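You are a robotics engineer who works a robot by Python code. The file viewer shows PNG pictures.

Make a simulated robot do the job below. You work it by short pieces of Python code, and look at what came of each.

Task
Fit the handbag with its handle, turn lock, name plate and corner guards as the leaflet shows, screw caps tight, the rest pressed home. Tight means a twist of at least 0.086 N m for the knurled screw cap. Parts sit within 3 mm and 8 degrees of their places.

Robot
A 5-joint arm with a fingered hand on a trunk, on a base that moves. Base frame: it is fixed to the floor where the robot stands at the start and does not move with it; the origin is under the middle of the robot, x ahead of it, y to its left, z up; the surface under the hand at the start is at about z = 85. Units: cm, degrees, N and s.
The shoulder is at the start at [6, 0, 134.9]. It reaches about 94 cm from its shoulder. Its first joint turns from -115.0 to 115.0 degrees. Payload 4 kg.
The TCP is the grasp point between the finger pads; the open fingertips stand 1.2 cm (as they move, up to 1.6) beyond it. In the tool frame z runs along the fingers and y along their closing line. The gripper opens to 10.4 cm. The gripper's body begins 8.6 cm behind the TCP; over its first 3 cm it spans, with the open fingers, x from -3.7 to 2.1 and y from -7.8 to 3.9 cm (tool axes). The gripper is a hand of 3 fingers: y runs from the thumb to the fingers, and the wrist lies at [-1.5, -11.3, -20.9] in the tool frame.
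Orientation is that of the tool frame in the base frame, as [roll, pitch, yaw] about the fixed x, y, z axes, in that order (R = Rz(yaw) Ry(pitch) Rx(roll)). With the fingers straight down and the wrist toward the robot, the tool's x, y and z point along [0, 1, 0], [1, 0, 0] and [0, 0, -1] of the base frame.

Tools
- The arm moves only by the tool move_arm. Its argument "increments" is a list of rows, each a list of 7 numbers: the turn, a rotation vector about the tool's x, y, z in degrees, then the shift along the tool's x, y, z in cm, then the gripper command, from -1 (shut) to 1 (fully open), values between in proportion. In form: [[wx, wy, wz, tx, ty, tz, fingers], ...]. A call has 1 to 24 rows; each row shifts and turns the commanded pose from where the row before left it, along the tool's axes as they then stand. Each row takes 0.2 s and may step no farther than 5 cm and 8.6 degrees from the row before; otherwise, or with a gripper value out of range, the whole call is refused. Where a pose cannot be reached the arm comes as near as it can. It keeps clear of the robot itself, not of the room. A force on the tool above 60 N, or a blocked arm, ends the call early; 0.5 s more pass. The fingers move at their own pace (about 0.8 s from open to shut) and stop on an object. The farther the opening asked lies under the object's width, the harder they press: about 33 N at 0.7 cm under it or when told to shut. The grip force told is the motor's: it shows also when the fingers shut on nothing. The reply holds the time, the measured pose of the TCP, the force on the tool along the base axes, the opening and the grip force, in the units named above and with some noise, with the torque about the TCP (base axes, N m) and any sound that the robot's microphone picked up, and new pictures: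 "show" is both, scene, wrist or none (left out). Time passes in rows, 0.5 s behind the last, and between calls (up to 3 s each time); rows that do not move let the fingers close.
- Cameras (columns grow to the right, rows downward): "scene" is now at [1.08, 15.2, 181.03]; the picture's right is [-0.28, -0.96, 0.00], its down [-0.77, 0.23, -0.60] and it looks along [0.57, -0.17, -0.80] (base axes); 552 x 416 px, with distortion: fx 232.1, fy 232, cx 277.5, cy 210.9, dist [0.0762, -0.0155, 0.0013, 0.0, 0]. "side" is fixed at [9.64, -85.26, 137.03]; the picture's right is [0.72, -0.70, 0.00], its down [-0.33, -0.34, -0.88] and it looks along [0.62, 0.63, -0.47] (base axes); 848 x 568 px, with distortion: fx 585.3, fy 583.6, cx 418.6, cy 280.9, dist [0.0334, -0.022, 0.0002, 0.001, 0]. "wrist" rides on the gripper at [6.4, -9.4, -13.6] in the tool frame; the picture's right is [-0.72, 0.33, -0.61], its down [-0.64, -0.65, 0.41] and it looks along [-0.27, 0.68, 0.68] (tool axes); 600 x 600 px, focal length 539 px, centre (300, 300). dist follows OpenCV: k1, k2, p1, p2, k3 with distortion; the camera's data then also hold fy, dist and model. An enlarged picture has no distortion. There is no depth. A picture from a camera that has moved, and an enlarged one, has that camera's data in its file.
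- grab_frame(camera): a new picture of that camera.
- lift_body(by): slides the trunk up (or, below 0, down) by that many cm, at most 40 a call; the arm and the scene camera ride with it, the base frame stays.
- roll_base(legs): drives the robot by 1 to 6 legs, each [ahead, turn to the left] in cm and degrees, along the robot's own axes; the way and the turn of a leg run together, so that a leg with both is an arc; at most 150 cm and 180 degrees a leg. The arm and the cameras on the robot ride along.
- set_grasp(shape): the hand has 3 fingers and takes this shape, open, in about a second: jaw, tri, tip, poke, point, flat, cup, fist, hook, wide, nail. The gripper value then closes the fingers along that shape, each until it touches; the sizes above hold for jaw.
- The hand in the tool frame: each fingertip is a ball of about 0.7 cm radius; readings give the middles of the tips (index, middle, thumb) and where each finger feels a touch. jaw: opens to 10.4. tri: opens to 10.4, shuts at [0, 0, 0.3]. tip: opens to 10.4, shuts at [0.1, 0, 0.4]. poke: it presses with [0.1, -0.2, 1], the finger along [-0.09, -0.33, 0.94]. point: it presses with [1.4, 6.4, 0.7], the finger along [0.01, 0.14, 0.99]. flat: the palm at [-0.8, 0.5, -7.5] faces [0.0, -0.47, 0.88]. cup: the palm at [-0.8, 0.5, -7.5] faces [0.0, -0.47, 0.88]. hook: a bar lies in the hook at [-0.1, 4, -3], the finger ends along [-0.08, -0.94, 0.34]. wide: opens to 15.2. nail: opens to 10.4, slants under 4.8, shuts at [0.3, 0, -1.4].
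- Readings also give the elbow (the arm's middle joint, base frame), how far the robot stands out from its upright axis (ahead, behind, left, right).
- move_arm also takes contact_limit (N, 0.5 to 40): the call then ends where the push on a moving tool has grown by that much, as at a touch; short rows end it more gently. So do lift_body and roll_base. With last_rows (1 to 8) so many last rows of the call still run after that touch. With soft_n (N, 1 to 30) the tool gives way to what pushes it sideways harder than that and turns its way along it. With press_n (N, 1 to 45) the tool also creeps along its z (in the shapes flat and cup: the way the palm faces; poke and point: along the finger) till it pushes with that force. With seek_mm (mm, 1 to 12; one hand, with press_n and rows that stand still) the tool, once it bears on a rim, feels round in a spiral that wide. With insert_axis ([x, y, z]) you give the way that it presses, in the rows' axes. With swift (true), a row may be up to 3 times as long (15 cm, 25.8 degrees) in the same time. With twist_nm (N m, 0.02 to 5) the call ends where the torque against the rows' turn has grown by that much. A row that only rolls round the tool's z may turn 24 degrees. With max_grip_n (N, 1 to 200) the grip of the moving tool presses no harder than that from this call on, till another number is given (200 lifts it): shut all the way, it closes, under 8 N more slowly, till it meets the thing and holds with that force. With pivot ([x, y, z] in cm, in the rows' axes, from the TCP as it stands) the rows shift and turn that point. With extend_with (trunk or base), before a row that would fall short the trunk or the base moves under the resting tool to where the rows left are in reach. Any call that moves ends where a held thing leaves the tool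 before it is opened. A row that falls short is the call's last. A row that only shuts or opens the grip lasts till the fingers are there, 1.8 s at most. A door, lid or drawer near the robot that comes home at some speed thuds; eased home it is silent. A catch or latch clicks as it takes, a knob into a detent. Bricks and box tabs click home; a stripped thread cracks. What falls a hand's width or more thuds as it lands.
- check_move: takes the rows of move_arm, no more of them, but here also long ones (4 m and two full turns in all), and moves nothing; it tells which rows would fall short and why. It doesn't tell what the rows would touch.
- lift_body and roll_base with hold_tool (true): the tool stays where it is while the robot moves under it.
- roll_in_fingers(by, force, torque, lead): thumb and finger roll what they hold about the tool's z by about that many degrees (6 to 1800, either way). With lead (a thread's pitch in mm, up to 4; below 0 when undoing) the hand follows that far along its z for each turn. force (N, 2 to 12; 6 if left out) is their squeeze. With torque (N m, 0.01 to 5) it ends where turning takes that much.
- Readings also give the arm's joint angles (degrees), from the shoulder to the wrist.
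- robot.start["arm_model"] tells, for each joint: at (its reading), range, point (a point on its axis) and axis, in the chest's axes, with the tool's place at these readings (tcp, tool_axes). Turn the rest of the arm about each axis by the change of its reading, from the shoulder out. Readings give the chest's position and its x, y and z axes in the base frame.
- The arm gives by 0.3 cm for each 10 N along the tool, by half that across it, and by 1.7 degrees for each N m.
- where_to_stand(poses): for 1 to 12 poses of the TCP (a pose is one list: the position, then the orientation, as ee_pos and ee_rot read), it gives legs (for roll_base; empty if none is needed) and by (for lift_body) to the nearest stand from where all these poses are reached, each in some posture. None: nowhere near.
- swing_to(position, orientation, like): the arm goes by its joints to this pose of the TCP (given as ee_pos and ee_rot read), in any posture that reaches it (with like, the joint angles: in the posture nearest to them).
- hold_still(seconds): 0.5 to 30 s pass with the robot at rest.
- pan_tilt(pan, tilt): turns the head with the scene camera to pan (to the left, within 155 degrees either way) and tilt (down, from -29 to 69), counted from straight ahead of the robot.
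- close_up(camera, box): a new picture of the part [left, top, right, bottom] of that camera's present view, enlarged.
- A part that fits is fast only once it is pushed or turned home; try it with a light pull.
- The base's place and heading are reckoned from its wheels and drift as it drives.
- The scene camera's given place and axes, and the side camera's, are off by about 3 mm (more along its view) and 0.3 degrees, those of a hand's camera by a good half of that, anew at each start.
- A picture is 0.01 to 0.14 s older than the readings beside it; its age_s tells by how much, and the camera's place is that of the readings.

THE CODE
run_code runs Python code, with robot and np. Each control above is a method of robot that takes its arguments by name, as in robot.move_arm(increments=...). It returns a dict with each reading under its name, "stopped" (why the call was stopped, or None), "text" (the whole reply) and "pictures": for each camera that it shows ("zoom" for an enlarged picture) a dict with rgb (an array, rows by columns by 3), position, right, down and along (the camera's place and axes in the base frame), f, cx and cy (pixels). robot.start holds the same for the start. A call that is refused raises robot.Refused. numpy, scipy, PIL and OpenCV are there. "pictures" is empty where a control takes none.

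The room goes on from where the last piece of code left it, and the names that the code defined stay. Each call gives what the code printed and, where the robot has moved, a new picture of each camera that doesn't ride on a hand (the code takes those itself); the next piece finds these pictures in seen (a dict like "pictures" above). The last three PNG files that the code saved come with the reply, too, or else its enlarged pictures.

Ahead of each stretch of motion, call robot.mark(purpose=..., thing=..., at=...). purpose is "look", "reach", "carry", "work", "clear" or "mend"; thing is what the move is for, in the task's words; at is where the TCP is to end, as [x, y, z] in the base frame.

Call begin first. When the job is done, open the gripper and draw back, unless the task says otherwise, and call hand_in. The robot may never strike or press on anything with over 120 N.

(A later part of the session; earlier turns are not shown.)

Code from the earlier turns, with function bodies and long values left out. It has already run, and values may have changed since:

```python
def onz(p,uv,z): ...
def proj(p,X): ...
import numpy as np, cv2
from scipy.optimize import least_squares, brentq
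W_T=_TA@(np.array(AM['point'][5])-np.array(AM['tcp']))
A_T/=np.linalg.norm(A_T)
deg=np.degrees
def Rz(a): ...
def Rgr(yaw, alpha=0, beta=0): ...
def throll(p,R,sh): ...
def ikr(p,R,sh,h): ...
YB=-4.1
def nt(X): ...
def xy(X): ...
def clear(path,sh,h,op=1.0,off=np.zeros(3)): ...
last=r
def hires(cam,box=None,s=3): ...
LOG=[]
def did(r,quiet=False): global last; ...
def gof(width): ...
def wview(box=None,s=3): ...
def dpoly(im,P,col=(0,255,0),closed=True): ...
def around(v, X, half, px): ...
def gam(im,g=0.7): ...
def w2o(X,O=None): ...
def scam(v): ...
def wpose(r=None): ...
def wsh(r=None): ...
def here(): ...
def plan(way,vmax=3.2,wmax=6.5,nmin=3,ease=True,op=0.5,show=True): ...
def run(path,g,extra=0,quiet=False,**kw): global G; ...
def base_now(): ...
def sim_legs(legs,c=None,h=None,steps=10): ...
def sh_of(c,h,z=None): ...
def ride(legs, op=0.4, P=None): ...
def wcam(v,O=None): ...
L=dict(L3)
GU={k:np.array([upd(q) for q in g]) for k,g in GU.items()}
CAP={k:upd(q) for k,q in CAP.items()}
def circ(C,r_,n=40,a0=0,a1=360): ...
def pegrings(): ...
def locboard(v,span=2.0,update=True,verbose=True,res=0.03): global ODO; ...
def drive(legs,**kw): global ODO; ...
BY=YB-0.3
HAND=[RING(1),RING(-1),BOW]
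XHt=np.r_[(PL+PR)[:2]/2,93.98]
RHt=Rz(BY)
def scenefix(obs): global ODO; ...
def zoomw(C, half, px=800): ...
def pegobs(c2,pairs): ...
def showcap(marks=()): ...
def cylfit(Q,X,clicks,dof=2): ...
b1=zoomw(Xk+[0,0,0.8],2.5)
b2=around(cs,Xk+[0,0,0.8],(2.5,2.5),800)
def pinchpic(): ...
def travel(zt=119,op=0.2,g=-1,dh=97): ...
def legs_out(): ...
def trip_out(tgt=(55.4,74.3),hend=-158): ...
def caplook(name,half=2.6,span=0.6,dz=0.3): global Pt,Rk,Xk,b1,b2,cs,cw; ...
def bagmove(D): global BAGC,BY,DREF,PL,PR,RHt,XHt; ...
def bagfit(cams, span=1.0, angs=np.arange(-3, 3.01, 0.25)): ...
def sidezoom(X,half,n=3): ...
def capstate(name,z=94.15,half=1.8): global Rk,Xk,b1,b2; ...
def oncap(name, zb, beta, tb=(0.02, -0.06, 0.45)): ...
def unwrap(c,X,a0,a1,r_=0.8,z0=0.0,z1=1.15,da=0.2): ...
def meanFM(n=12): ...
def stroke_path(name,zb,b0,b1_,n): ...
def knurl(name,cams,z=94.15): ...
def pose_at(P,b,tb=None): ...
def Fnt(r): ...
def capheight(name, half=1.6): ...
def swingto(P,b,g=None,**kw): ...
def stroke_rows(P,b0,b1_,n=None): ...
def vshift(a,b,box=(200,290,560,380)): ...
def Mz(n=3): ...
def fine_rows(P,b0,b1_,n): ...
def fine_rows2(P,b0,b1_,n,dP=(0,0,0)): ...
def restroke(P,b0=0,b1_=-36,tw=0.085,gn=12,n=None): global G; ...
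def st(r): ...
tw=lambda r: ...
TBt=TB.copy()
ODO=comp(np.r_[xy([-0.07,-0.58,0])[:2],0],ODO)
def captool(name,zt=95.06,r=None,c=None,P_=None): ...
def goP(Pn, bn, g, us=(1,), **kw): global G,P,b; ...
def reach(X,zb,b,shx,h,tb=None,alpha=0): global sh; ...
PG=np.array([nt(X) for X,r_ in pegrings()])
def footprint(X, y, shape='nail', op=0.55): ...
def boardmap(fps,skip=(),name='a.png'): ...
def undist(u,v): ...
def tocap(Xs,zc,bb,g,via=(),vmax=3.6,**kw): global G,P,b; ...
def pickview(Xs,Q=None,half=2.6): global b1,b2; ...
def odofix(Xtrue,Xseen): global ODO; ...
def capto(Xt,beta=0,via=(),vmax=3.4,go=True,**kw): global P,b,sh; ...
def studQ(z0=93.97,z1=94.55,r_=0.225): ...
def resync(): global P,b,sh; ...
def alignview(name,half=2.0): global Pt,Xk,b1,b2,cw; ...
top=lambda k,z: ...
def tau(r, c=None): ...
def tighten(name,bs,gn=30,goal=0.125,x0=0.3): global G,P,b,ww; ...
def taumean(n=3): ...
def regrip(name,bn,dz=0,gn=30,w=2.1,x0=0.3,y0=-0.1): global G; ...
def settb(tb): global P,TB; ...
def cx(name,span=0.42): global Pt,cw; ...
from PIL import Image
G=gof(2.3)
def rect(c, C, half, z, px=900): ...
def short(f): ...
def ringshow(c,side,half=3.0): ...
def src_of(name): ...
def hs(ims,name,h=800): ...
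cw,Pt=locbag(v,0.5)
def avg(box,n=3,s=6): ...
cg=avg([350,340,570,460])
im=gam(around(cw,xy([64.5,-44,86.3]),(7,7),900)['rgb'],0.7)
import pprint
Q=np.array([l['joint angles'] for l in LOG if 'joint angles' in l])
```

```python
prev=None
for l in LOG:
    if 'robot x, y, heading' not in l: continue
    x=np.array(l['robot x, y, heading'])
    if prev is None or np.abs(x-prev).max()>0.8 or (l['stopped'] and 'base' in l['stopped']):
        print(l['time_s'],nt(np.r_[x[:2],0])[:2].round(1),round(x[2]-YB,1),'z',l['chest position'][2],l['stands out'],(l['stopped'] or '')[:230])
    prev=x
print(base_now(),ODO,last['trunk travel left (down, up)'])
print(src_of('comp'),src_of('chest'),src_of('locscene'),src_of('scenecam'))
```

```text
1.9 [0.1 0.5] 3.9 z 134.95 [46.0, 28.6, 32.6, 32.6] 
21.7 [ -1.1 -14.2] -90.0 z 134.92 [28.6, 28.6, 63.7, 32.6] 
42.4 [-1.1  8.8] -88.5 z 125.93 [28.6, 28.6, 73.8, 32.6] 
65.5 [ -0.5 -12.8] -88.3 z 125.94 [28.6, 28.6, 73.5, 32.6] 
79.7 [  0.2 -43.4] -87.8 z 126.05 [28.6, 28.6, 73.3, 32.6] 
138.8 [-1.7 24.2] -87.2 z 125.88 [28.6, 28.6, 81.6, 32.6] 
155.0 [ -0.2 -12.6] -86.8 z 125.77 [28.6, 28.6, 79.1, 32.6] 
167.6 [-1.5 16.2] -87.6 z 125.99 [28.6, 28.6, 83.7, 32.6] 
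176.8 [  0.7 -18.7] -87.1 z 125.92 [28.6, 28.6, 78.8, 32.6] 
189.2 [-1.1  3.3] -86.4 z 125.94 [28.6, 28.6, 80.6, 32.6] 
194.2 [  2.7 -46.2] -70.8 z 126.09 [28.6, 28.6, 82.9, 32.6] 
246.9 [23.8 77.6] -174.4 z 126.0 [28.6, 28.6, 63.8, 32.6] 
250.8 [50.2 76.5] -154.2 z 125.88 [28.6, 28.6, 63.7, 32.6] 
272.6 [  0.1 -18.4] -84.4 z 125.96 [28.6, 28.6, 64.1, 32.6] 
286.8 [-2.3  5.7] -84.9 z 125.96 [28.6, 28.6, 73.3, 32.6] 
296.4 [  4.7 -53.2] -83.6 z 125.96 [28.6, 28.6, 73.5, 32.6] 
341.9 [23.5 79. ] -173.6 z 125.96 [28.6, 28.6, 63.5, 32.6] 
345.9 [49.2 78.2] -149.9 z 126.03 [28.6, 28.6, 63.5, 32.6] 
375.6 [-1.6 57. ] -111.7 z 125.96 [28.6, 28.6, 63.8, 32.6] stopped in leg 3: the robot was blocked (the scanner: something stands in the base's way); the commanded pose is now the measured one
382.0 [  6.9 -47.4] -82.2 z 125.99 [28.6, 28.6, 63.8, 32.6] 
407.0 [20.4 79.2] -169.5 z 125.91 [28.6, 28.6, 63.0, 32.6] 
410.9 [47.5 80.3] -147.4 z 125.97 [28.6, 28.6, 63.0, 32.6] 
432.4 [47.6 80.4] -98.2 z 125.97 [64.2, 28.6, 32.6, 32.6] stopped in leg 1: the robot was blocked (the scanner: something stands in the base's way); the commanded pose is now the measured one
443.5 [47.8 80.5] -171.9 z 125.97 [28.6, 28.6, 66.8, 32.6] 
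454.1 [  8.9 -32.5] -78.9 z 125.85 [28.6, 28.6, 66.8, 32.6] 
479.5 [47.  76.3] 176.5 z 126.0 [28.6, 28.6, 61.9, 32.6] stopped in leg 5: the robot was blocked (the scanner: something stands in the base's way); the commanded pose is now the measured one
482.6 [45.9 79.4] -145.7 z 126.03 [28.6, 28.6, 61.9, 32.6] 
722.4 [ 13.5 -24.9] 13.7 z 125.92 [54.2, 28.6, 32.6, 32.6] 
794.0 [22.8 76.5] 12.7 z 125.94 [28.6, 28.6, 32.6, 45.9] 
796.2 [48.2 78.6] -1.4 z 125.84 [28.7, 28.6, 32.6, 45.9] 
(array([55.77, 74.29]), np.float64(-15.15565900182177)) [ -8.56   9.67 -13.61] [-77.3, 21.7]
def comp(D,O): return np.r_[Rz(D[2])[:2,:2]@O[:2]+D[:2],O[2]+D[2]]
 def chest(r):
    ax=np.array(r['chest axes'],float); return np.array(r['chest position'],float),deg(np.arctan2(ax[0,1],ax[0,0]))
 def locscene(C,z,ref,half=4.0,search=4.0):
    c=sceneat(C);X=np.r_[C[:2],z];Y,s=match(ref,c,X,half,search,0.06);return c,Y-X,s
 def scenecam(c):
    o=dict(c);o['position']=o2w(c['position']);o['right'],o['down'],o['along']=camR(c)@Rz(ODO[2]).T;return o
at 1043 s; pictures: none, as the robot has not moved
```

```python
print(np.round(PG,2).tolist() if not isinstance(PG,dict) else PG)
# guard model: origin hole at the top face; x = outward normal e1, y = e2 (yaw = dir-45)
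a_,l_,c_=1.82,4.67,1.05
GTOP=np.array([[a_,a_,0],[a_-l_,a_,0],[a_-l_,a_-c_,0],[a_-c_,a_-l_,0],[a_,a_-l_,0]])
GUARD=[GTOP,np.array([[a_-l_,a_,0],[a_-l_,a_,-1.18],[a_,a_,-1.18],[a_,a_,0],[a_,a_,-1.18],[a_,a_-l_,-1.18],[a_,a_-l_,0],[a_,a_,0]]),circ(np.zeros(3),0.31)]
GD={k:(xy(np.array(g[5])),deg(np.arctan2(*(np.array(g[0])-g[5])[[1,0]]))-45+YB) for k,g in GU.items()}
BY_=deg(np.arctan2(*(L['cBR']-L['cFR'])[[1,0]]));print('bag yaw',BY_-YB,BY-YB)
TG={k:(np.r_[L['c'+k][:2],93.2],d-45+BY_) for k,d in (('BL',45),('BR',-45),('FR',-135),('FL',135))}
def gpose(X,yaw,leg,rev=False,al=4,be=0,v=0.52,dz=0.0,tb=(0.12,0,0.4)):
    # tips across one leg; index on the skirt unless rev
    m=np.array([a_-l_/2,a_-v,dz]) if leg==1 else np.array([a_-v,a_-l_/2,dz])
    R=Rgr(yaw+(0 if leg==1 else 90)+(180 if rev else 0),al,be);return X+Rz(yaw)@m-R@np.array(tb),R
def standfor(p,R,sn,z,flip=False):
    w=p+R@W_T;a=R@A_T;d=a[:2]/np.linalg.norm(a[:2])*(-1 if flip else 1);dn=nt(np.r_[d,0]);wn=nt(w)
    s=(wn[0]-sn)/dn[0];S=np.array([sn,wn[1]-s*dn[1],z]);k=ikr(p,R,xy(S),YB)
    return S,k,clear([(p,R)],xy(S),YB,0.5)
for nm,(X,y),leg,rev,fl in [('g1',GD['g1'],2,0,0),('BR',TG['BR'],2,0,0),('g2',GD['g2'],1,0,0),('g4',GD['g4'],1,0,0),('BL',TG['BL'],1,0,0),('FR',TG['FR'],1,0,1),('g3',GD['g3'],2,1,0),('g3f',GD['g3'],2,0,1),('FL',TG['FL'],2,0,1)]:
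    for be in (-8,0,8):
        p,R=gpose(X,y,leg,rev,-4 if rev else 4,be);S,k,cl=standfor(p,R,6.0,126,fl)
        print(nm,be,'tcp',nt(p).round(1),'sh t',S[1].round(1),'az',round(k['az']-YB,1),'D',k['D'].round(1),'q',k['q'].round(0),'clear',min(cl.values()))
```

```text
[[49.0, -30.87, 86.68], [48.78, -36.11, 86.68], [49.25, -41.76, 86.68], [49.03, -46.78, 86.68], [48.81, -52.08, 86.68], [45.0, -30.69, 86.68], [44.79, -35.95, 86.68], [44.03, -41.52, 86.68], [43.82, -46.54, 86.68], [43.59, -51.84, 86.68], [55.21, -38.29, 86.6], [54.35, -46.98, 86.68], [54.11, -52.32, 86.68], [69.18, -41.88, 87.1], [68.78, -50.43, 87.1], [61.11, -41.56, 87.1], [60.76, -50.07, 87.1], [45.46, -19.09, 86.68], [49.49, -19.25, 86.68], [55.94, -21.23, 86.68], [45.23, -24.88, 86.68], [49.24, -25.05, 86.68]]
bag yaw 0.28472713521569437 0.49601279979683577
g1 -8 tcp [ 52.4 -33.3  87.2] sh t -49.7 az 16.7 D 42.4 q [-17.  54. 118. -25.  14.] clear 17.8
g1 0 tcp [ 52.4 -33.2  87.2] sh t -39.0 az 5.2 D 40.6 q [ -5.  52. 121. -26.   0.] clear 15.7
g1 8 tcp [ 52.4 -33.2  87.2] sh t -28.6 az -6.3 D 40.5 q [  6.  52. 121. -27. -14.] clear 13.7
BR -8 tcp [77.9 -9.8 93.6] sh t -27.2 az 11.8 D 64.4 q [-12.  70.  58.  18.  14.] clear 9.1
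BR 0 tcp [77.9 -9.7 93.6] sh t -11.6 az 0.3 D 63.0 q [-0. 67. 63. 17.  0.] clear 8.2
BR 8 tcp [77.9 -9.7 93.6] sh t 4.0 az -11.2 D 64.2 q [ 11.  69.  59.  18. -14.] clear 7.7
g2 -8 tcp [ 53.5 -41.4  87.2] sh t -53.2 az 11.2 D 42.2 q [-11.  54. 118. -25.  14.] clear 25.0
g2 0 tcp [ 53.5 -41.3  87.2] sh t -42.6 az -0.3 D 41.4 q [  0.  53. 120. -25.   0.] clear 22.9
g2 8 tcp [ 53.5 -41.3  87.2] sh t -31.9 az -11.8 D 42.1 q [ 12.  53. 118. -25. -14.] clear 20.9
g4 -8 tcp [ 63.6 -47.3  87.2] sh t -46.6 az -3.0 D 50.1 q [  3.  59. 100. -13.  14.] clear 30.5
g4 0 tcp [ 63.6 -47.3  87.2] sh t -33.9 az -14.5 D 52.1 q [15. 60. 96. -8.  0.] clear 28.9
g4 8 tcp [ 63.6 -47.2  87.2] sh t -19.7 az -26.1 D 56.6 q [ 26.  64.  84.  -2. -14.] clear 26.1
BL -8 tcp [77.6 19.6 93.6] sh t 2.3 az 11.8 D 64.1 q [-12.  70.  59.  18.  14.] clear 7.3
BL 0 tcp [77.6 19.7 93.6] sh t 17.8 az 0.3 D 62.7 q [-0. 67. 64. 16.  0.] clear 8.1
BL 8 tcp [77.6 19.7 93.6] sh t 33.4 az -11.2 D 63.9 q [ 11.  69.  60.  18. -14.] clear 7.6
FR -8 tcp [61.1 -9.5 93.6] sh t -18.7 az 11.8 D 67.3 q [ -12.   77.   43.   94. -166.] clear 6.5
FR 0 tcp [61.1 -9.6 93.6] sh t -8.4 az 0.3 D 65.9 q [  -0.   73.   51.   89. -180.] clear 7.9
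FR 8 tcp [61.1 -9.6 93.6] sh t 1.9 az -11.2 D 67.1 q [ 11.  76.  44.  93. 166.] clear 7.0
g3 -8 tcp [ 66.2 -40.1  87.2] sh t -27.4 az -14.0 D 51.9 q [ 14.  62.  96. -20.  12.] clear 23.1
g3 0 tcp [ 66.3 -40.   87.2] sh t -15.3 az -23.6 D 55.6 q [ 24.  65.  87. -13.   0.] clear 19.5
g3 8 tcp [ 66.3 -40.   87.2] sh t -1.4 az -33.2 D 61.7 q [ 33.  72.  68.  -2. -12.] clear 14.2
g3f -8 tcp [ 66.4 -39.8  87.2] sh t -24.5 az -12.1 D 74.9 q [  12.   97.   12.  105. -166.] clear 18.9
g3f 0 tcp [ 66.4 -39.8  87.2] sh t -11.8 az -23.6 D 78.3 q [  24.   96.   12.  105. -180.] clear 15.0
g3f 8 tcp [ 66.3 -39.9  87.2] sh t 3.3 az -35.1 D 85.8 q [ 35.  95.  12. 107. 166.] clear 10.3
FL -8 tcp [60.7 19.8 93.6] sh t 10.7 az 11.8 D 66.9 q [ -12.   76.   45.   92. -166.] clear 6.8
FL 0 tcp [60.7 19.7 93.6] sh t 20.9 az 0.3 D 65.5 q [  -0.   72.   53.   88. -180.] clear 8.0
FL 8 tcp [60.7 19.7 93.6] sh t 31.1 az -11.2 D 66.7 q [ 11.  75.  46.  92. 166.] clear 7.2
at 1043 s; pictures: none, as the robot has not moved
```

```python
c0,h0=base_now()
# pick stand for g1 (beta -6)
pg,Rg=gpose(*GD['g1'],2,False,4,-6);S,k,cl=standfor(pg,Rg,-7.0,126);print(S,k['az']-YB,k['D'])
tgt=np.array([S[0],S[1]-6])
def mk(x): return [[x[0],-h0],[-x[1]*np.pi/2,90],[x[2],0]]
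s=least_squares(lambda x:np.r_[sim_legs(mk(x),steps=30)[-1][0]-tgt,sim_legs(mk(x),steps=30)[30][0][0]-29.5],[-26,36,-90]);legs=mk(s.x);print(np.round(legs,1))
PP=np.array([c for c,h in sim_legs(legs,steps=30)]);print('leg clearance',(np.linalg.norm(PP-[29.2,41.9],axis=1)-32.6).min().round(1),PP[[30,60,90]].round(1))
# travel pose: the drive ends with the hand above g1
c1,h1=sim_legs(legs)[-1];pd=pg+[0,0,119-pg[2]]+xy([-3,0,0]);th,ro,off=throll(pd,Rg,sh_of(c1,h1));print(th,ro,off)
ptr=xy(np.r_[c0,0])+Rz(h0-h1)@(pd-xy(np.r_[c1,0]));print('travel tcp',nt(ptr))
p0,th0,ro0=here()
path=plan([(p0+xy([0.12,-0.3,0.3]),th0,ro0),(p0+xy([0.1,-0.35,3]),th0,ro0),(p0+xy([-1,6,17]),th0,ro0),(ptr+xy([8,0,-1]),th,ro),(ptr,th,ro)],vmax=3.6,op=0.4)
ride(legs,1.0,path[-1])
cs=scam(robot.grab_frame(camera='side')['pictures']['side']) if False else None
cl_=avg([180,170,330,380],2,5);Image.fromarray(gam(cl_['rgb'],0.7)).save('lf.png');print(cl_['rgb'].shape)
```

```text
[ -7.   -50.18 126.  ] 13.923992515898934 54.26401333213171
[[-26.6  15.2]
 [-57.3  90. ]
 [-97.5   0. ]]
leg clearance 3.2 [[ 29.5  77.8]
 [ -7.   41.3]
 [ -7.  -56.2]]
33.45317971057033 11.63820804036389 -0.4855903437729389
travel tcp [ 63.19  13.83 119.  ]
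rows 13 clear {'fore': 12.9, 'upper': 21.9, 'hand': 13.3, 'cam': 20.7, 'tip': 13.0, 'fing': 14.2} qmin [68. 22. 60. 14. 10. 51.] qmax [75.4 68.9 99.4 25.1 11.6 63.9]
legs [[-26.6, 15.2], [-57.3, 90.0], [-97.5, 0.0]] end base [ -7.01 -56.19] 90.0 tcp [ 49.4  -33.23 119.  ] clear {'fore': 24.7, 'upper': 37.8, 'hand': 12.8, 'cam': 21.5, 'tip': 6.0, 'fing': 9.4}
(1062, 848, 3)
at 1043 s; pictures: lf.png
```

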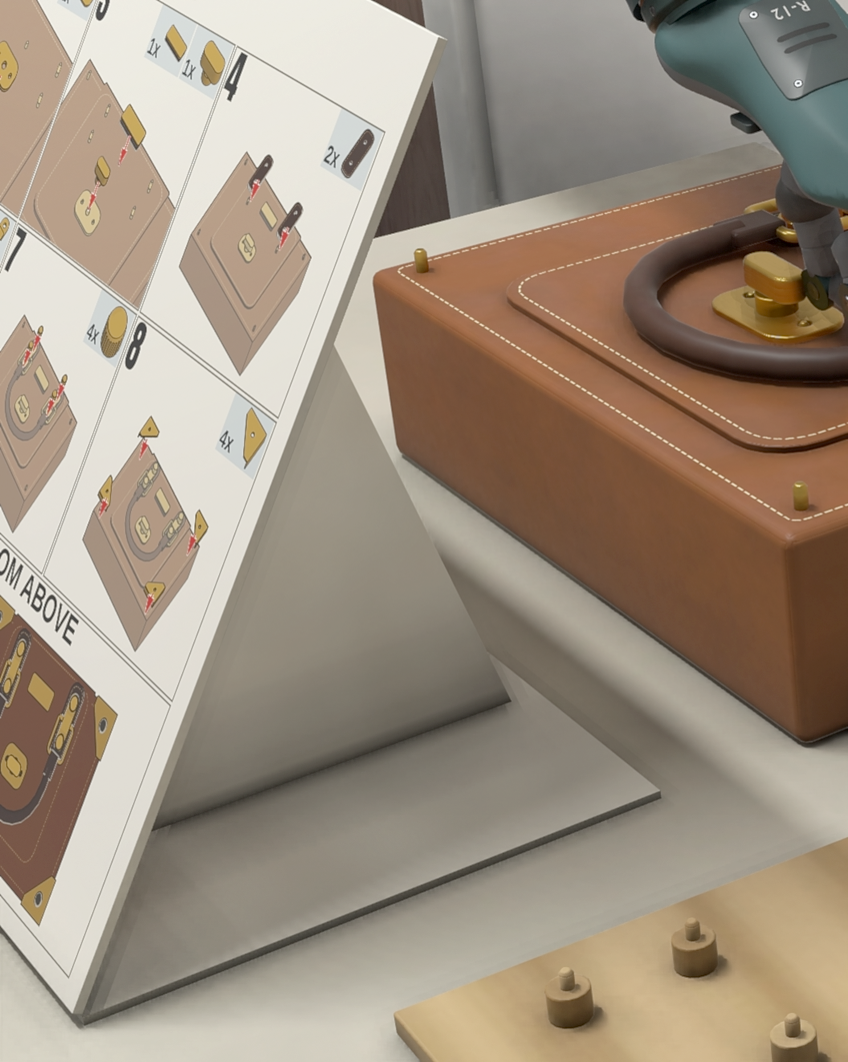

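```python
pg,Rg=gpose(*GD['g1'],2,False,4,-3.5);S,k,cl=standfor(pg,Rg,-7.0,126);print(S,k['az']-YB,k['D'])
tgt=np.array([S[0],S[1]-6])
s=least_squares(lambda x:np.r_[sim_legs(mk(x),steps=30)[-1][0]-tgt,sim_legs(mk(x),steps=30)[30][0][0]-29.5],[-26,36,-90]);legs=mk(s.x)
c1,h1=sim_legs(legs)[-1];pd=pg+[0,0,119-pg[2]]+xy([-2,0,0]);th,ro,off=throll(pd,Rg,sh_of(c1,h1))
ptr=xy(np.r_[c0,0])+Rz(h0-h1)@(pd-xy(np.r_[c1,0]))
p0,th0,ro0=here()
robot.mark(purpose='clear',thing='handle',at=w2o(ptr).tolist())
path=plan([(p0+xy([0.12,-0.3,0.3]),th0,ro0),(p0+xy([0.1,-0.35,3]),th0,ro0),(p0*0.55+ptr*0.45+[0,0,4],th0*0.5+th*0.5,ro0*0.5+ro*0.5),(ptr,th,ro)],vmax=3.6,op=0.4)
r=run(path,G,quiet=True)
cs=avg([235,185,440,320])
D=bagfit([cs],0.5,np.arange(-1.5,1.51,0.25))
c2=around(cs,XHt+xy([-5,0,0]),(10,5),1600);im=gam(c2['rgb'],0.65)
for m in HAND: dpoly(im,proj(c2,m@RHt.T+XHt),closed=len(m)==4)
Image.fromarray(im).save('h1.png')
ride(legs,1.0);
```

```text
[ -7.   -45.97 126.  ] 10.328997538939664 53.494117385935176
rows 11 clear {'fore': 12.9, 'upper': 21.9, 'hand': 11.2, 'cam': 20.1, 'tip': 9.4, 'fing': 10.6} qmin [70. 22. 60. 14.  7. 51.] qmax [79.3 68.9 98.8 25.7  9.6 63.9]
  nt [ 58.92  14.21 119.04] err [0.04 0.24 0.04] rot err [ 0.1  -0.32 -0.39]
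bagfit n [313] rms 0.007 centre [-0.01 -0.01  0.  ] LB [-0.   -0.01  0.  ] an -0.04
legs [[-26.6, 15.2], [-57.3, 90.0], [-93.3, 0.0]] end base [ -7.04 -51.95] 90.0 tcp [ 50.16 -33.17 119.04] clear {'fore': 24.9, 'upper': 37.8, 'hand': 12.8, 'cam': 20.5, 'tip': 5.6, 'fing': 9.3}
at 1045 s; pictures: scene, side, h1.png
```

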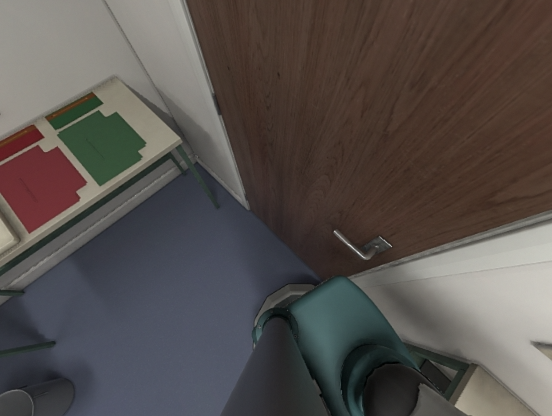

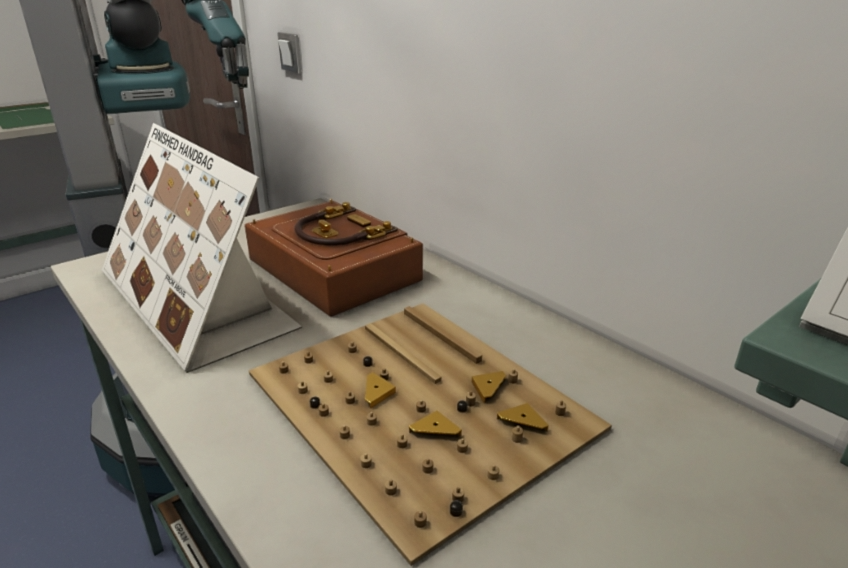

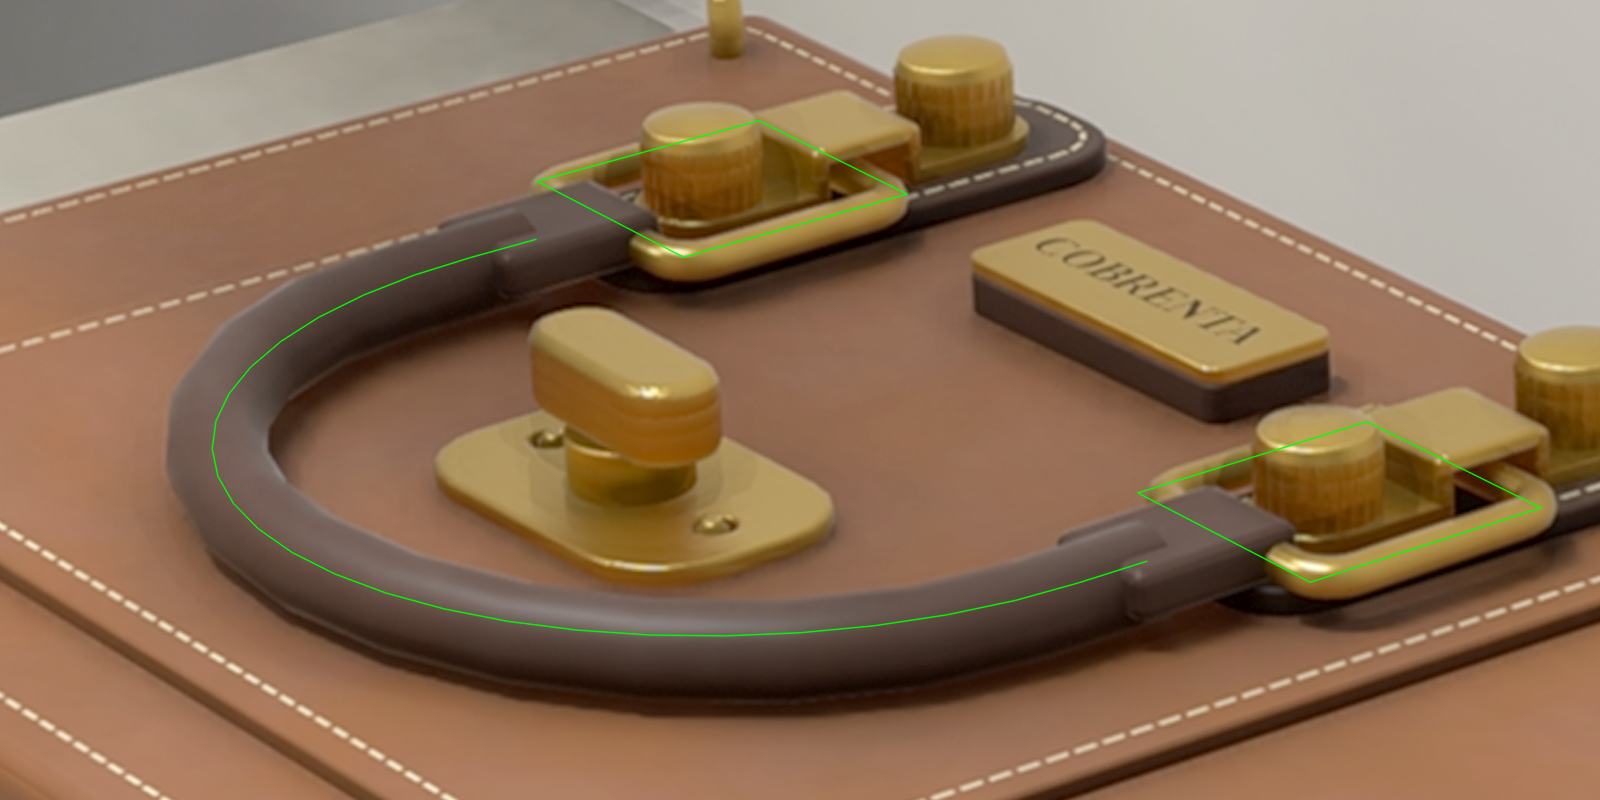

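```python
robot.mark(purpose='reach',thing='corner guard (first)',at=w2o(pg).tolist())
r=drive(legs);print(r['stopped'])
if not r['stopped']:
    r=did(robot.set_grasp(shape='tip'),True);G=1.0;TB=np.array(TBt)
v=wview();cw=wcam(v)
im=gam(cw['rgb'],0.7)
for X,r_ in pegrings(): dpoly(im,proj(cw,circ(X,r_)))
for k,(X,y) in GD.items(): dpoly(im,proj(cw,GTOP@Rz(y).T+X),(0,255,255))
Image.fromarray(im).resize((1100,1100)).save('w1.png')
```

```text
t 1055.3 pos [62.93, -30.86, 118.95] rot [-175.8, -3.7, 103.9] F [0.1, -0.7, -0.5] M [0.0, 0.02, 0.0] w 2.25 gf 0.1 stop None
  q [79.2, 22.4, 0.0, 99.2, 0.0, 25.5, 6.9] base [9.49, -58.49, 99.0] chest [9.45, -58.38, 126.01] 99.01 tips [[0.23, 1.84, -1.35], [-0.89, -0.44, -4.73], [0.18, -1.96, -1.48]] {'stops so far': 3, 'cut short': 'leg 2'}
  base [-11.18 -53.22] 90.96553950970792 tcp [ 45.63 -33.43 118.98]
None
at 1059 s; pictures: scene, side, w1.png
```

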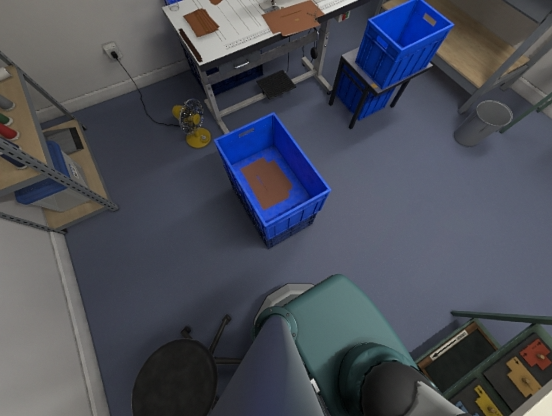

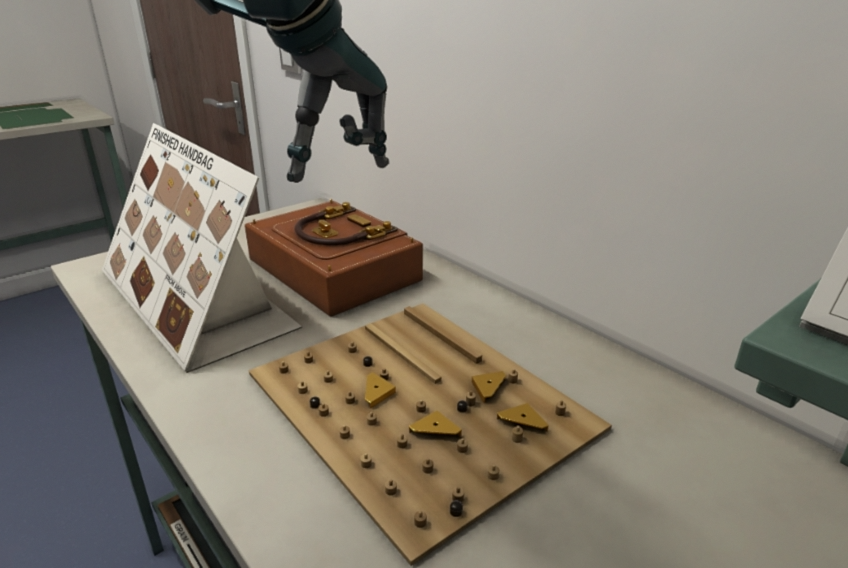

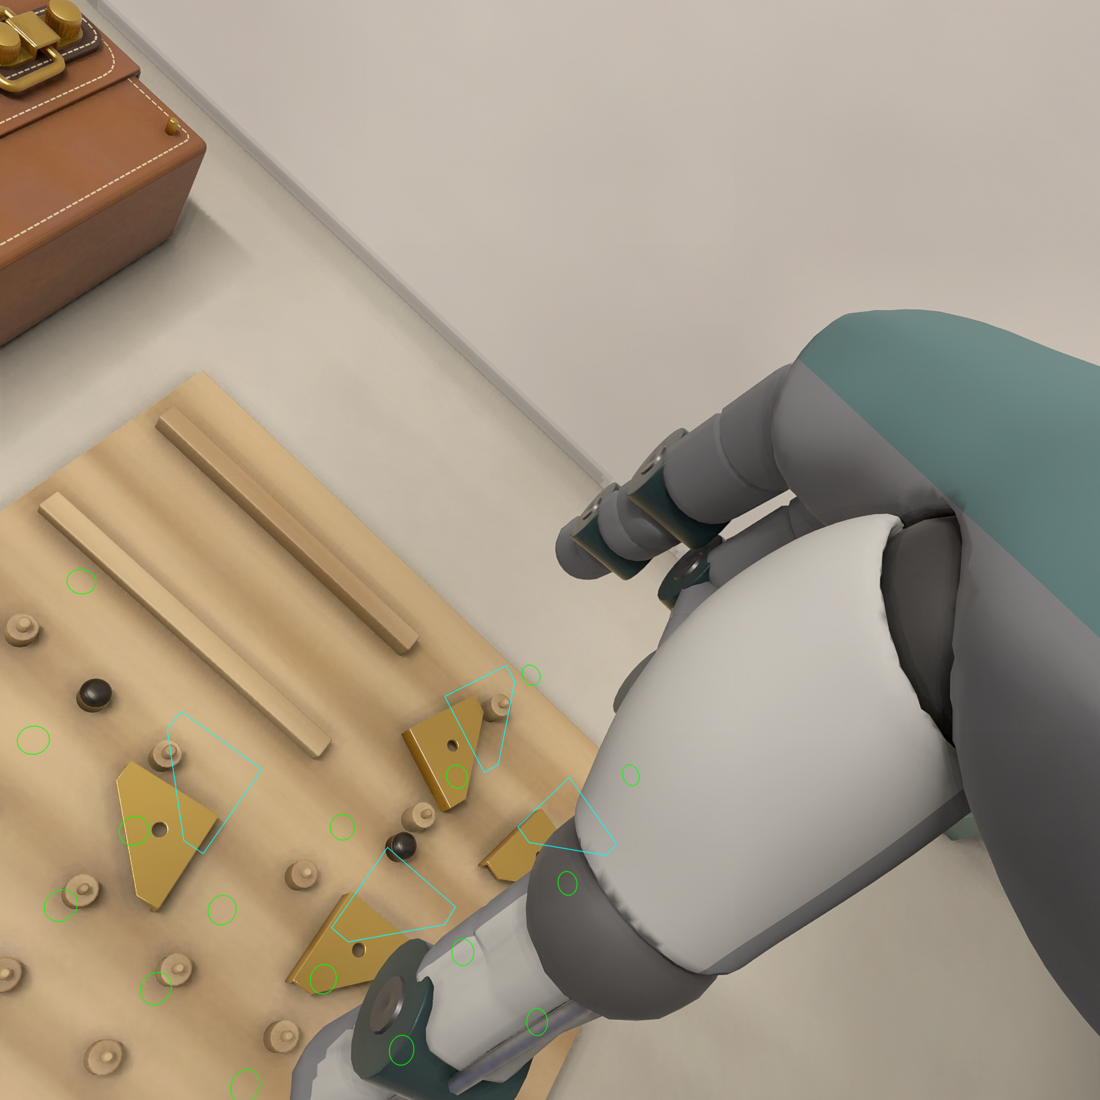

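```python
k=cw['rgb'].shape[0]/1100
pairs=[((81,581),(22,630)),((343,827),(301,875)),((457,777),(418,817)),((531,675),(497,708)),((222,910),(176,971)),((134,831),(81,891)),((323,978),(282,1037)),((156,988),(105,1059))]
scenefix(pegobs(cw,[(np.array(a)*k,np.array(b_)*k) for a,b_ in pairs]))
cw,Pt=locboard(v,0.6)
def gshow(X,Rm,cams,half=4.2,name='gs.png',marks=(),dz=-0.3):
    global b1,b2
    cc=[around(c,X+[0,0,dz],(half,half),800) for c in cams];ims=[]
    for c in cc:
        im=gam(c['rgb'],0.65)
        for i,m in enumerate(GUARD): dpoly(im,proj(c,m@Rm.T+X),closed=i!=1)
        for m in marks: dpoly(im,proj(c,m),(0,255,255))
        ims.append(im)
    b1,b2=cc[0],cc[-1];hs(ims,name,800)
X,y=GD['g1'];cz=zoomw(X,4.6);cs=sidezoom(X,4.6)
gshow(X,Rz(y),[cz,cs])
print(base_now(),nt(wsh()[0]))
```

```text
res [0.16, 0.05, 0.19, 0.25, 0.09, 0.11, 0.07, 0.08] an -1.45
(array([ -8.48, -51.74]), np.float64(89.51039194191455))
locboard n 8 of 12 rms 0.018 shift [-0.15  0.04  0.05] rot [-0.01 -0.02  0.04]
(array([ -8.62, -51.74]), np.float64(89.54979244151457)) [ -8.58 -45.74 126.01]
at 1063 s; pictures: gs.png
```

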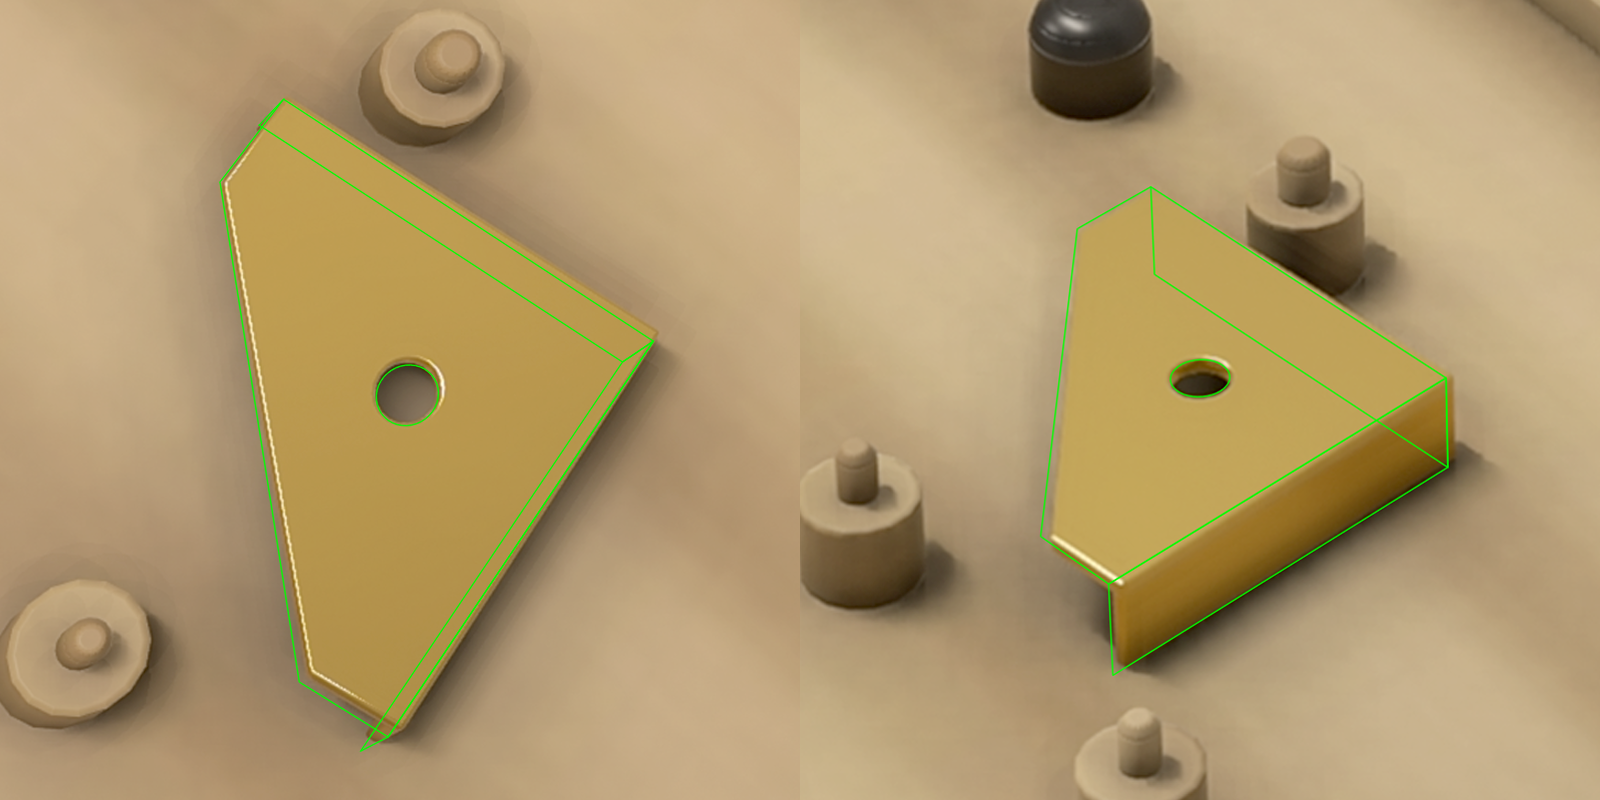

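```python
uv=[(657,332),(404,729),(311,674),(223,183),(288,99),(409,389)]
W=np.array([onz(b1,u,86.81) for u in uv]);print(nt(W).round(2))
def gm(x): a,l,c=x;return np.array([[a,a,0],[a,a-l,0],[a-c,a-l,0],[a-l,a-c,0],[a-l,a,0],[0,0,0]])
s=least_squares(lambda x:(gm(x[3:])@Rz(x[2]).T+np.r_[x[:2],86.81]-W)[:,:2].ravel(),np.r_[X[:2],y,1.82,4.67,1.05]);print(s.x,s.fun.round(2))
a_,l_,c_=s.x[3:]
GTOP=np.array([[a_,a_,0],[a_-l_,a_,0],[a_-l_,a_-c_,0],[a_-c_,a_-l_,0],[a_,a_-l_,0]])
GUARD=[GTOP,np.array([[a_-l_,a_,0],[a_-l_,a_,-1.18],[a_,a_,-1.18],[a_,a_,0],[a_,a_,-1.18],[a_,a_-l_,-1.18],[a_,a_-l_,0],[a_,a_,0]]),circ(np.zeros(3),0.36)]
GD['g1']=(np.r_[s.x[:2],86.81],s.x[2]);X,y=GD['g1'];print(nt(X),y-YB+45)
gshow(X,Rz(y),[cz,cs])
# tip positions against opening, from the log
T=np.array([[l['gripper_width'],*l['fingertips'][0],*l['fingertips'][2],*l['fingertips'][1]] for l in LOG if l.get('shape')=='tip' and l['grasp_force']<1.5])
T=T[np.argsort(T[:,0])];print(T[::max(1,len(T)//25)].round(2));print(T[-6:])
```

```text
[[ 54.81 -33.37  86.81]
 [ 50.21 -33.91  86.81]
 [ 50.09 -32.82  86.81]
 [ 53.25 -28.88  86.81]
 [ 54.32 -28.79  86.81]
 [ 52.79 -31.73  86.81]]
[ 50.37 -35.44 -87.84   1.85   4.64   1.07] [ 0.01 -0.01  0.    0.02  0.   -0.   -0.   -0.01 -0.    0.02 -0.01 -0.01]
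[ 52.78 -31.74  86.81] -38.73940699823872
[[ 0.    0.02  0.38  0.43 -0.06 -0.95  0.28 -0.9  -0.39 -4.77]
 [ 0.15  0.14  0.94  0.36 -0.05 -0.87  0.31 -0.9  -0.39 -4.77]
 [ 0.15  0.14  0.94  0.36 -0.05 -0.87  0.31 -0.9  -0.39 -4.77]
 [ 1.27 -0.04  1.55  0.37  0.01 -1.3   0.27 -0.87 -0.4  -4.86]
 [ 1.54  0.02  1.46  0.44  0.03 -1.71  0.37 -0.9  -0.41 -4.75]
 [ 1.86  0.06  1.76  0.41  0.1  -1.77  0.37 -0.84 -0.32 -4.54]
 [ 1.88 -0.01  1.7   0.44 -0.04 -1.73  0.36 -0.95 -0.36 -4.67]
 [ 1.97  0.52  1.68  0.48 -0.47 -1.64  0.38 -0.83 -0.3  -5.  ]
 [ 2.03  0.05  1.59  0.36  0.01 -1.87  0.28 -0.78 -0.34 -4.66]
 [ 2.11  0.03  1.71  0.41  0.02 -1.77  0.27 -0.81 -0.38 -4.77]
 [ 2.17  0.02  2.04  0.47  0.01 -2.05  0.29 -0.92 -0.39 -4.72]
 [ 2.18  0.    1.73  0.41  0.05 -1.8   0.29 -0.91 -0.45 -4.64]
 [ 2.21 -0.04  1.85  0.36  0.05 -1.9   0.33 -0.9  -0.4  -4.83]
 [ 2.22 -0.03  1.94  0.41 -0.02 -2.    0.31 -0.99 -0.43 -5.15]
 [ 2.27 -0.01  1.88  0.42  0.05 -1.95  0.3  -0.87 -0.43 -4.67]
 [ 2.29  0.02  1.87  0.41  0.05 -2.    0.31 -0.79 -0.42 -4.67]
 [ 2.3  -0.06  1.79  0.46  0.05 -1.87  0.34 -0.84 -0.46 -4.84]
 [ 2.37 -0.06  1.75  0.38 -0.02 -1.79  0.33 -0.91 -0.37 -4.75]
 [ 2.4   0.02  1.84  0.41  0.02 -1.86  0.24 -0.8  -0.33 -4.71]
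 [ 2.51 -0.03  2.1   0.45  0.02 -2.06  0.3  -0.86 -0.32 -4.68]
 [ 2.61  0.    2.17  0.36  0.   -1.75  0.28 -0.82 -0.39 -5.1 ]
 [ 2.64 -0.05  1.96  0.44  0.05 -2.03  0.28 -0.89 -0.38 -4.72]
 [ 2.66 -0.05  1.96  0.44 -0.06 -2.    0.25 -0.89 -0.38 -4.72]
 [ 2.82  0.03  1.97  0.43 -0.11 -2.05  0.34 -0.86 -0.32 -4.68]
 [ 2.83  0.04  2.09  0.42 -0.02 -2.18  0.23 -0.85 -0.47 -4.64]
 [ 3.21  0.05  2.29  0.39  0.02 -2.41  0.36 -0.94 -0.43 -4.68]
 [ 3.21  0.    2.36  0.34  0.04 -2.54  0.33 -0.87 -0.4  -4.86]
 [ 3.29  0.04  2.28  0.4   0.01 -2.35  0.35 -0.89 -0.46 -4.64]
 [ 3.46 -0.07  2.3   0.26 -0.13 -2.41  0.4  -0.84 -0.46 -4.84]
 [ 3.86 -0.06  2.79  0.41  0.04 -2.78  0.34 -0.83 -0.45 -4.68]
 [ 4.12 -0.06  2.85  0.41  0.03 -2.82  0.28 -0.93 -0.41 -4.66]
 [ 9.1  -0.01  5.85  0.21 -0.01 -6.04  0.01 -0.88 -0.4  -4.7 ]
 [ 9.24 -0.03  5.82  0.26  0.05 -5.95  0.1  -0.94 -0.37 -4.75]
 [ 9.35 -0.03  5.82  0.26  0.16 -5.78  0.22 -0.94 -0.37 -4.75]
 [ 9.43  0.05  5.47  0.33 -0.07 -6.03  0.12 -0.86 -0.2  -4.72]
 [ 9.48  0.01  5.55  0.33 -0.07 -6.03  0.12 -0.86 -0.2  -4.72]
 [ 9.51  0.02  5.55  0.25  0.19 -5.85  0.15 -0.92 -0.39 -4.72]]
[[ 9.43  0.05  5.47  0.33 -0.07 -6.03  0.12 -0.86 -0.2  -4.72]
 [ 9.43 -0.02  5.5   0.29 -0.07 -6.03  0.12 -0.86 -0.2  -4.72]
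 [ 9.48  0.01  5.55  0.33 -0.07 -6.03  0.12 -0.86 -0.2  -4.72]
 [ 9.48  0.01  5.55  0.33 -0.07 -6.03  0.12 -0.86 -0.2  -4.72]
 [ 9.51  0.02  5.55  0.25  0.19 -5.85  0.15 -0.92 -0.39 -4.72]
 [ 9.65 -0.03  5.77  0.23  0.02 -5.9   0.21 -0.88 -0.39 -4.32]]
at 1063 s; pictures: gs.png
```

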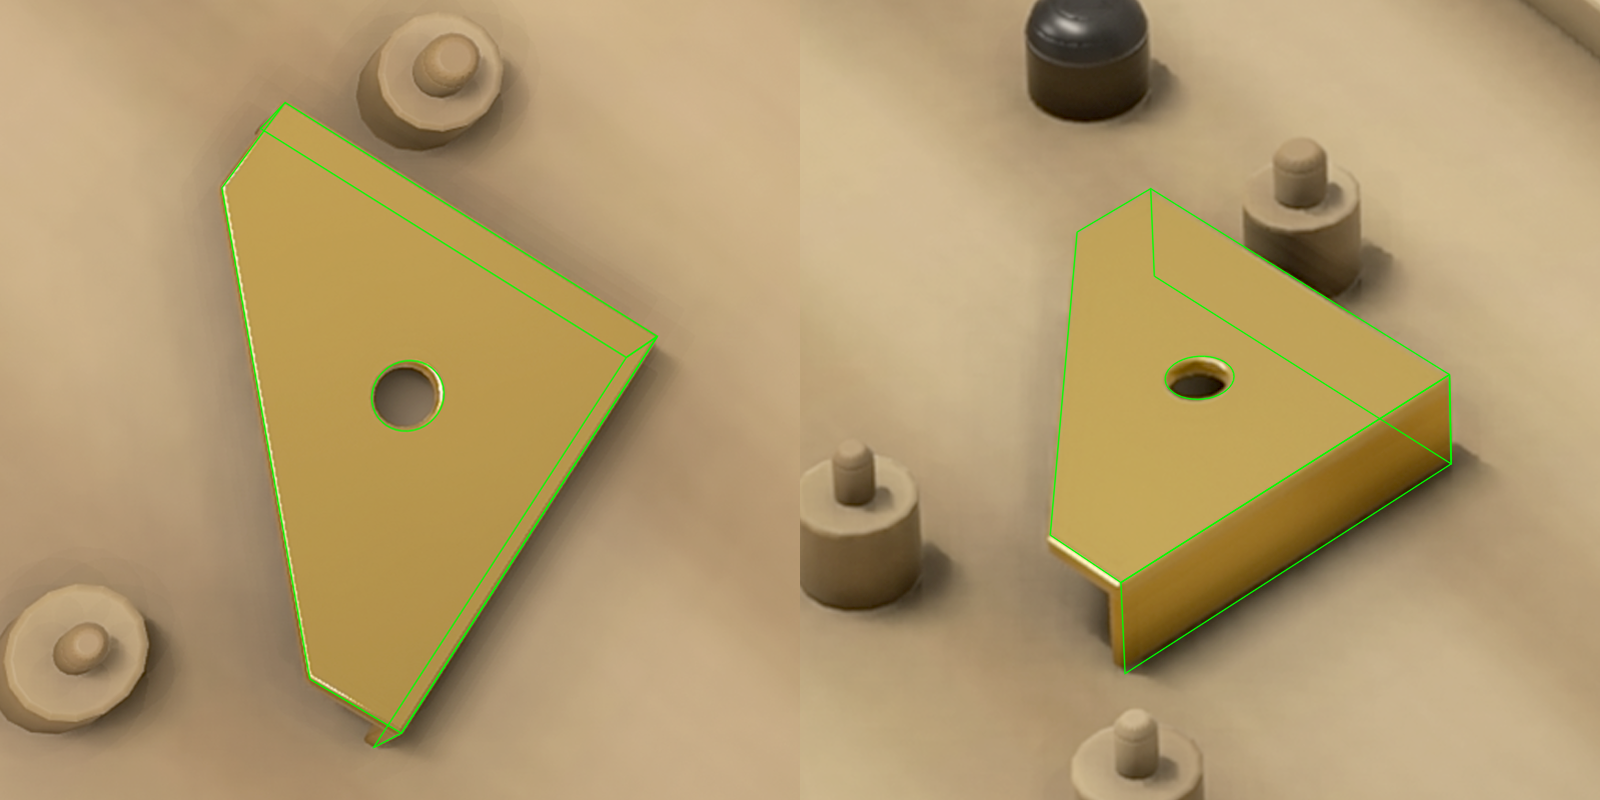

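```python
TBg=np.array([0,0,0.33])
def gpose(X,yaw,leg,rev=False,al=3,be=0,v=0.53,dz=0.04,du=0.0):
    m=np.array([a_-l_/2+du,a_-v,dz]) if leg==1 else np.array([a_-v,a_-l_/2+du,dz])
    R=Rgr(yaw+(0 if leg==1 else 90)+(180 if rev else 0),al,be);return X+Rz(yaw)@m-R@TBg,R
def gsolve(X,yaw,leg,rev=False,al=3,**kw):
    S=wsh()[0];be=brentq(lambda be:throll(*gpose(X,yaw,leg,rev,al,be,**kw),S)[2],-40,40);p,R=gpose(X,yaw,leg,rev,al,be,**kw);th,ro,_=throll(p,R,S)
    print('beta',round(be,1),'th',round(th,1),'roll',round(ro,1),'D',ikr(p,R,*wsh())['D'].round(1));return p,th,ro,R,be
pg,th,ro,Rg,be=gsolve(*GD['g1'],2)
robot.mark(purpose='reach',thing='corner guard (first)',at=w2o(pg).tolist())
path=plan([(pg+[0,0,7],th,ro),(pg+[0,0,1.9],th,ro)],vmax=3.8,op=0.6)
r=run(path,gof(5.7),quiet=True);st(r)
v=wview();cw,Pt=locboard(v,0.8)
X,y=GD['g1'];cz=zoomw(X,5.0);cs=sidezoom(X,5.0)
def tipmarks(r=None):
    R=wpose(r)[1];t=(r or last)['fingertips'];return [circ(Pt+R@np.array(t[i]),0.7) for i in (0,2)]
gshow(X,Rz(y),[cz,cs],4.8,marks=tipmarks())
```

```text
beta -2.6 th 34.1 roll 4.7 D 54.8
rows 10 clear {'fore': 23.8, 'upper': 43.5, 'hand': 21.2, 'cam': 16.5, 'tip': 22.5, 'fing': 22.4} qmin [79. 24. 90. -4.  5. 51.] qmax [79.5 60.1 99.4 23.9  6.7 54.2]
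  nt [ 52.48 -32.93  89.06] err [ 0.    0.2  -0.02] rot err [ 0.07  0.13 -0.09]
1065.2 rot [-2.7, 105.4] pos [66.64, -29.77, 88.99] F [-0.1 -0.5 -0.6] M [-0.01, 0.03, -0.01] gf 0.0 tips [0.04, 3.47, 0.39] [0.03, -3.69, 0.33] touch None None 
locboard n 4 of 9 rms 0.071 shift [ 0.14 -0.08 -0.  ] rot [ 0.   -0.    0.32]
  fit rejected
at 1065 s; pictures: scene, side, gs.png
```

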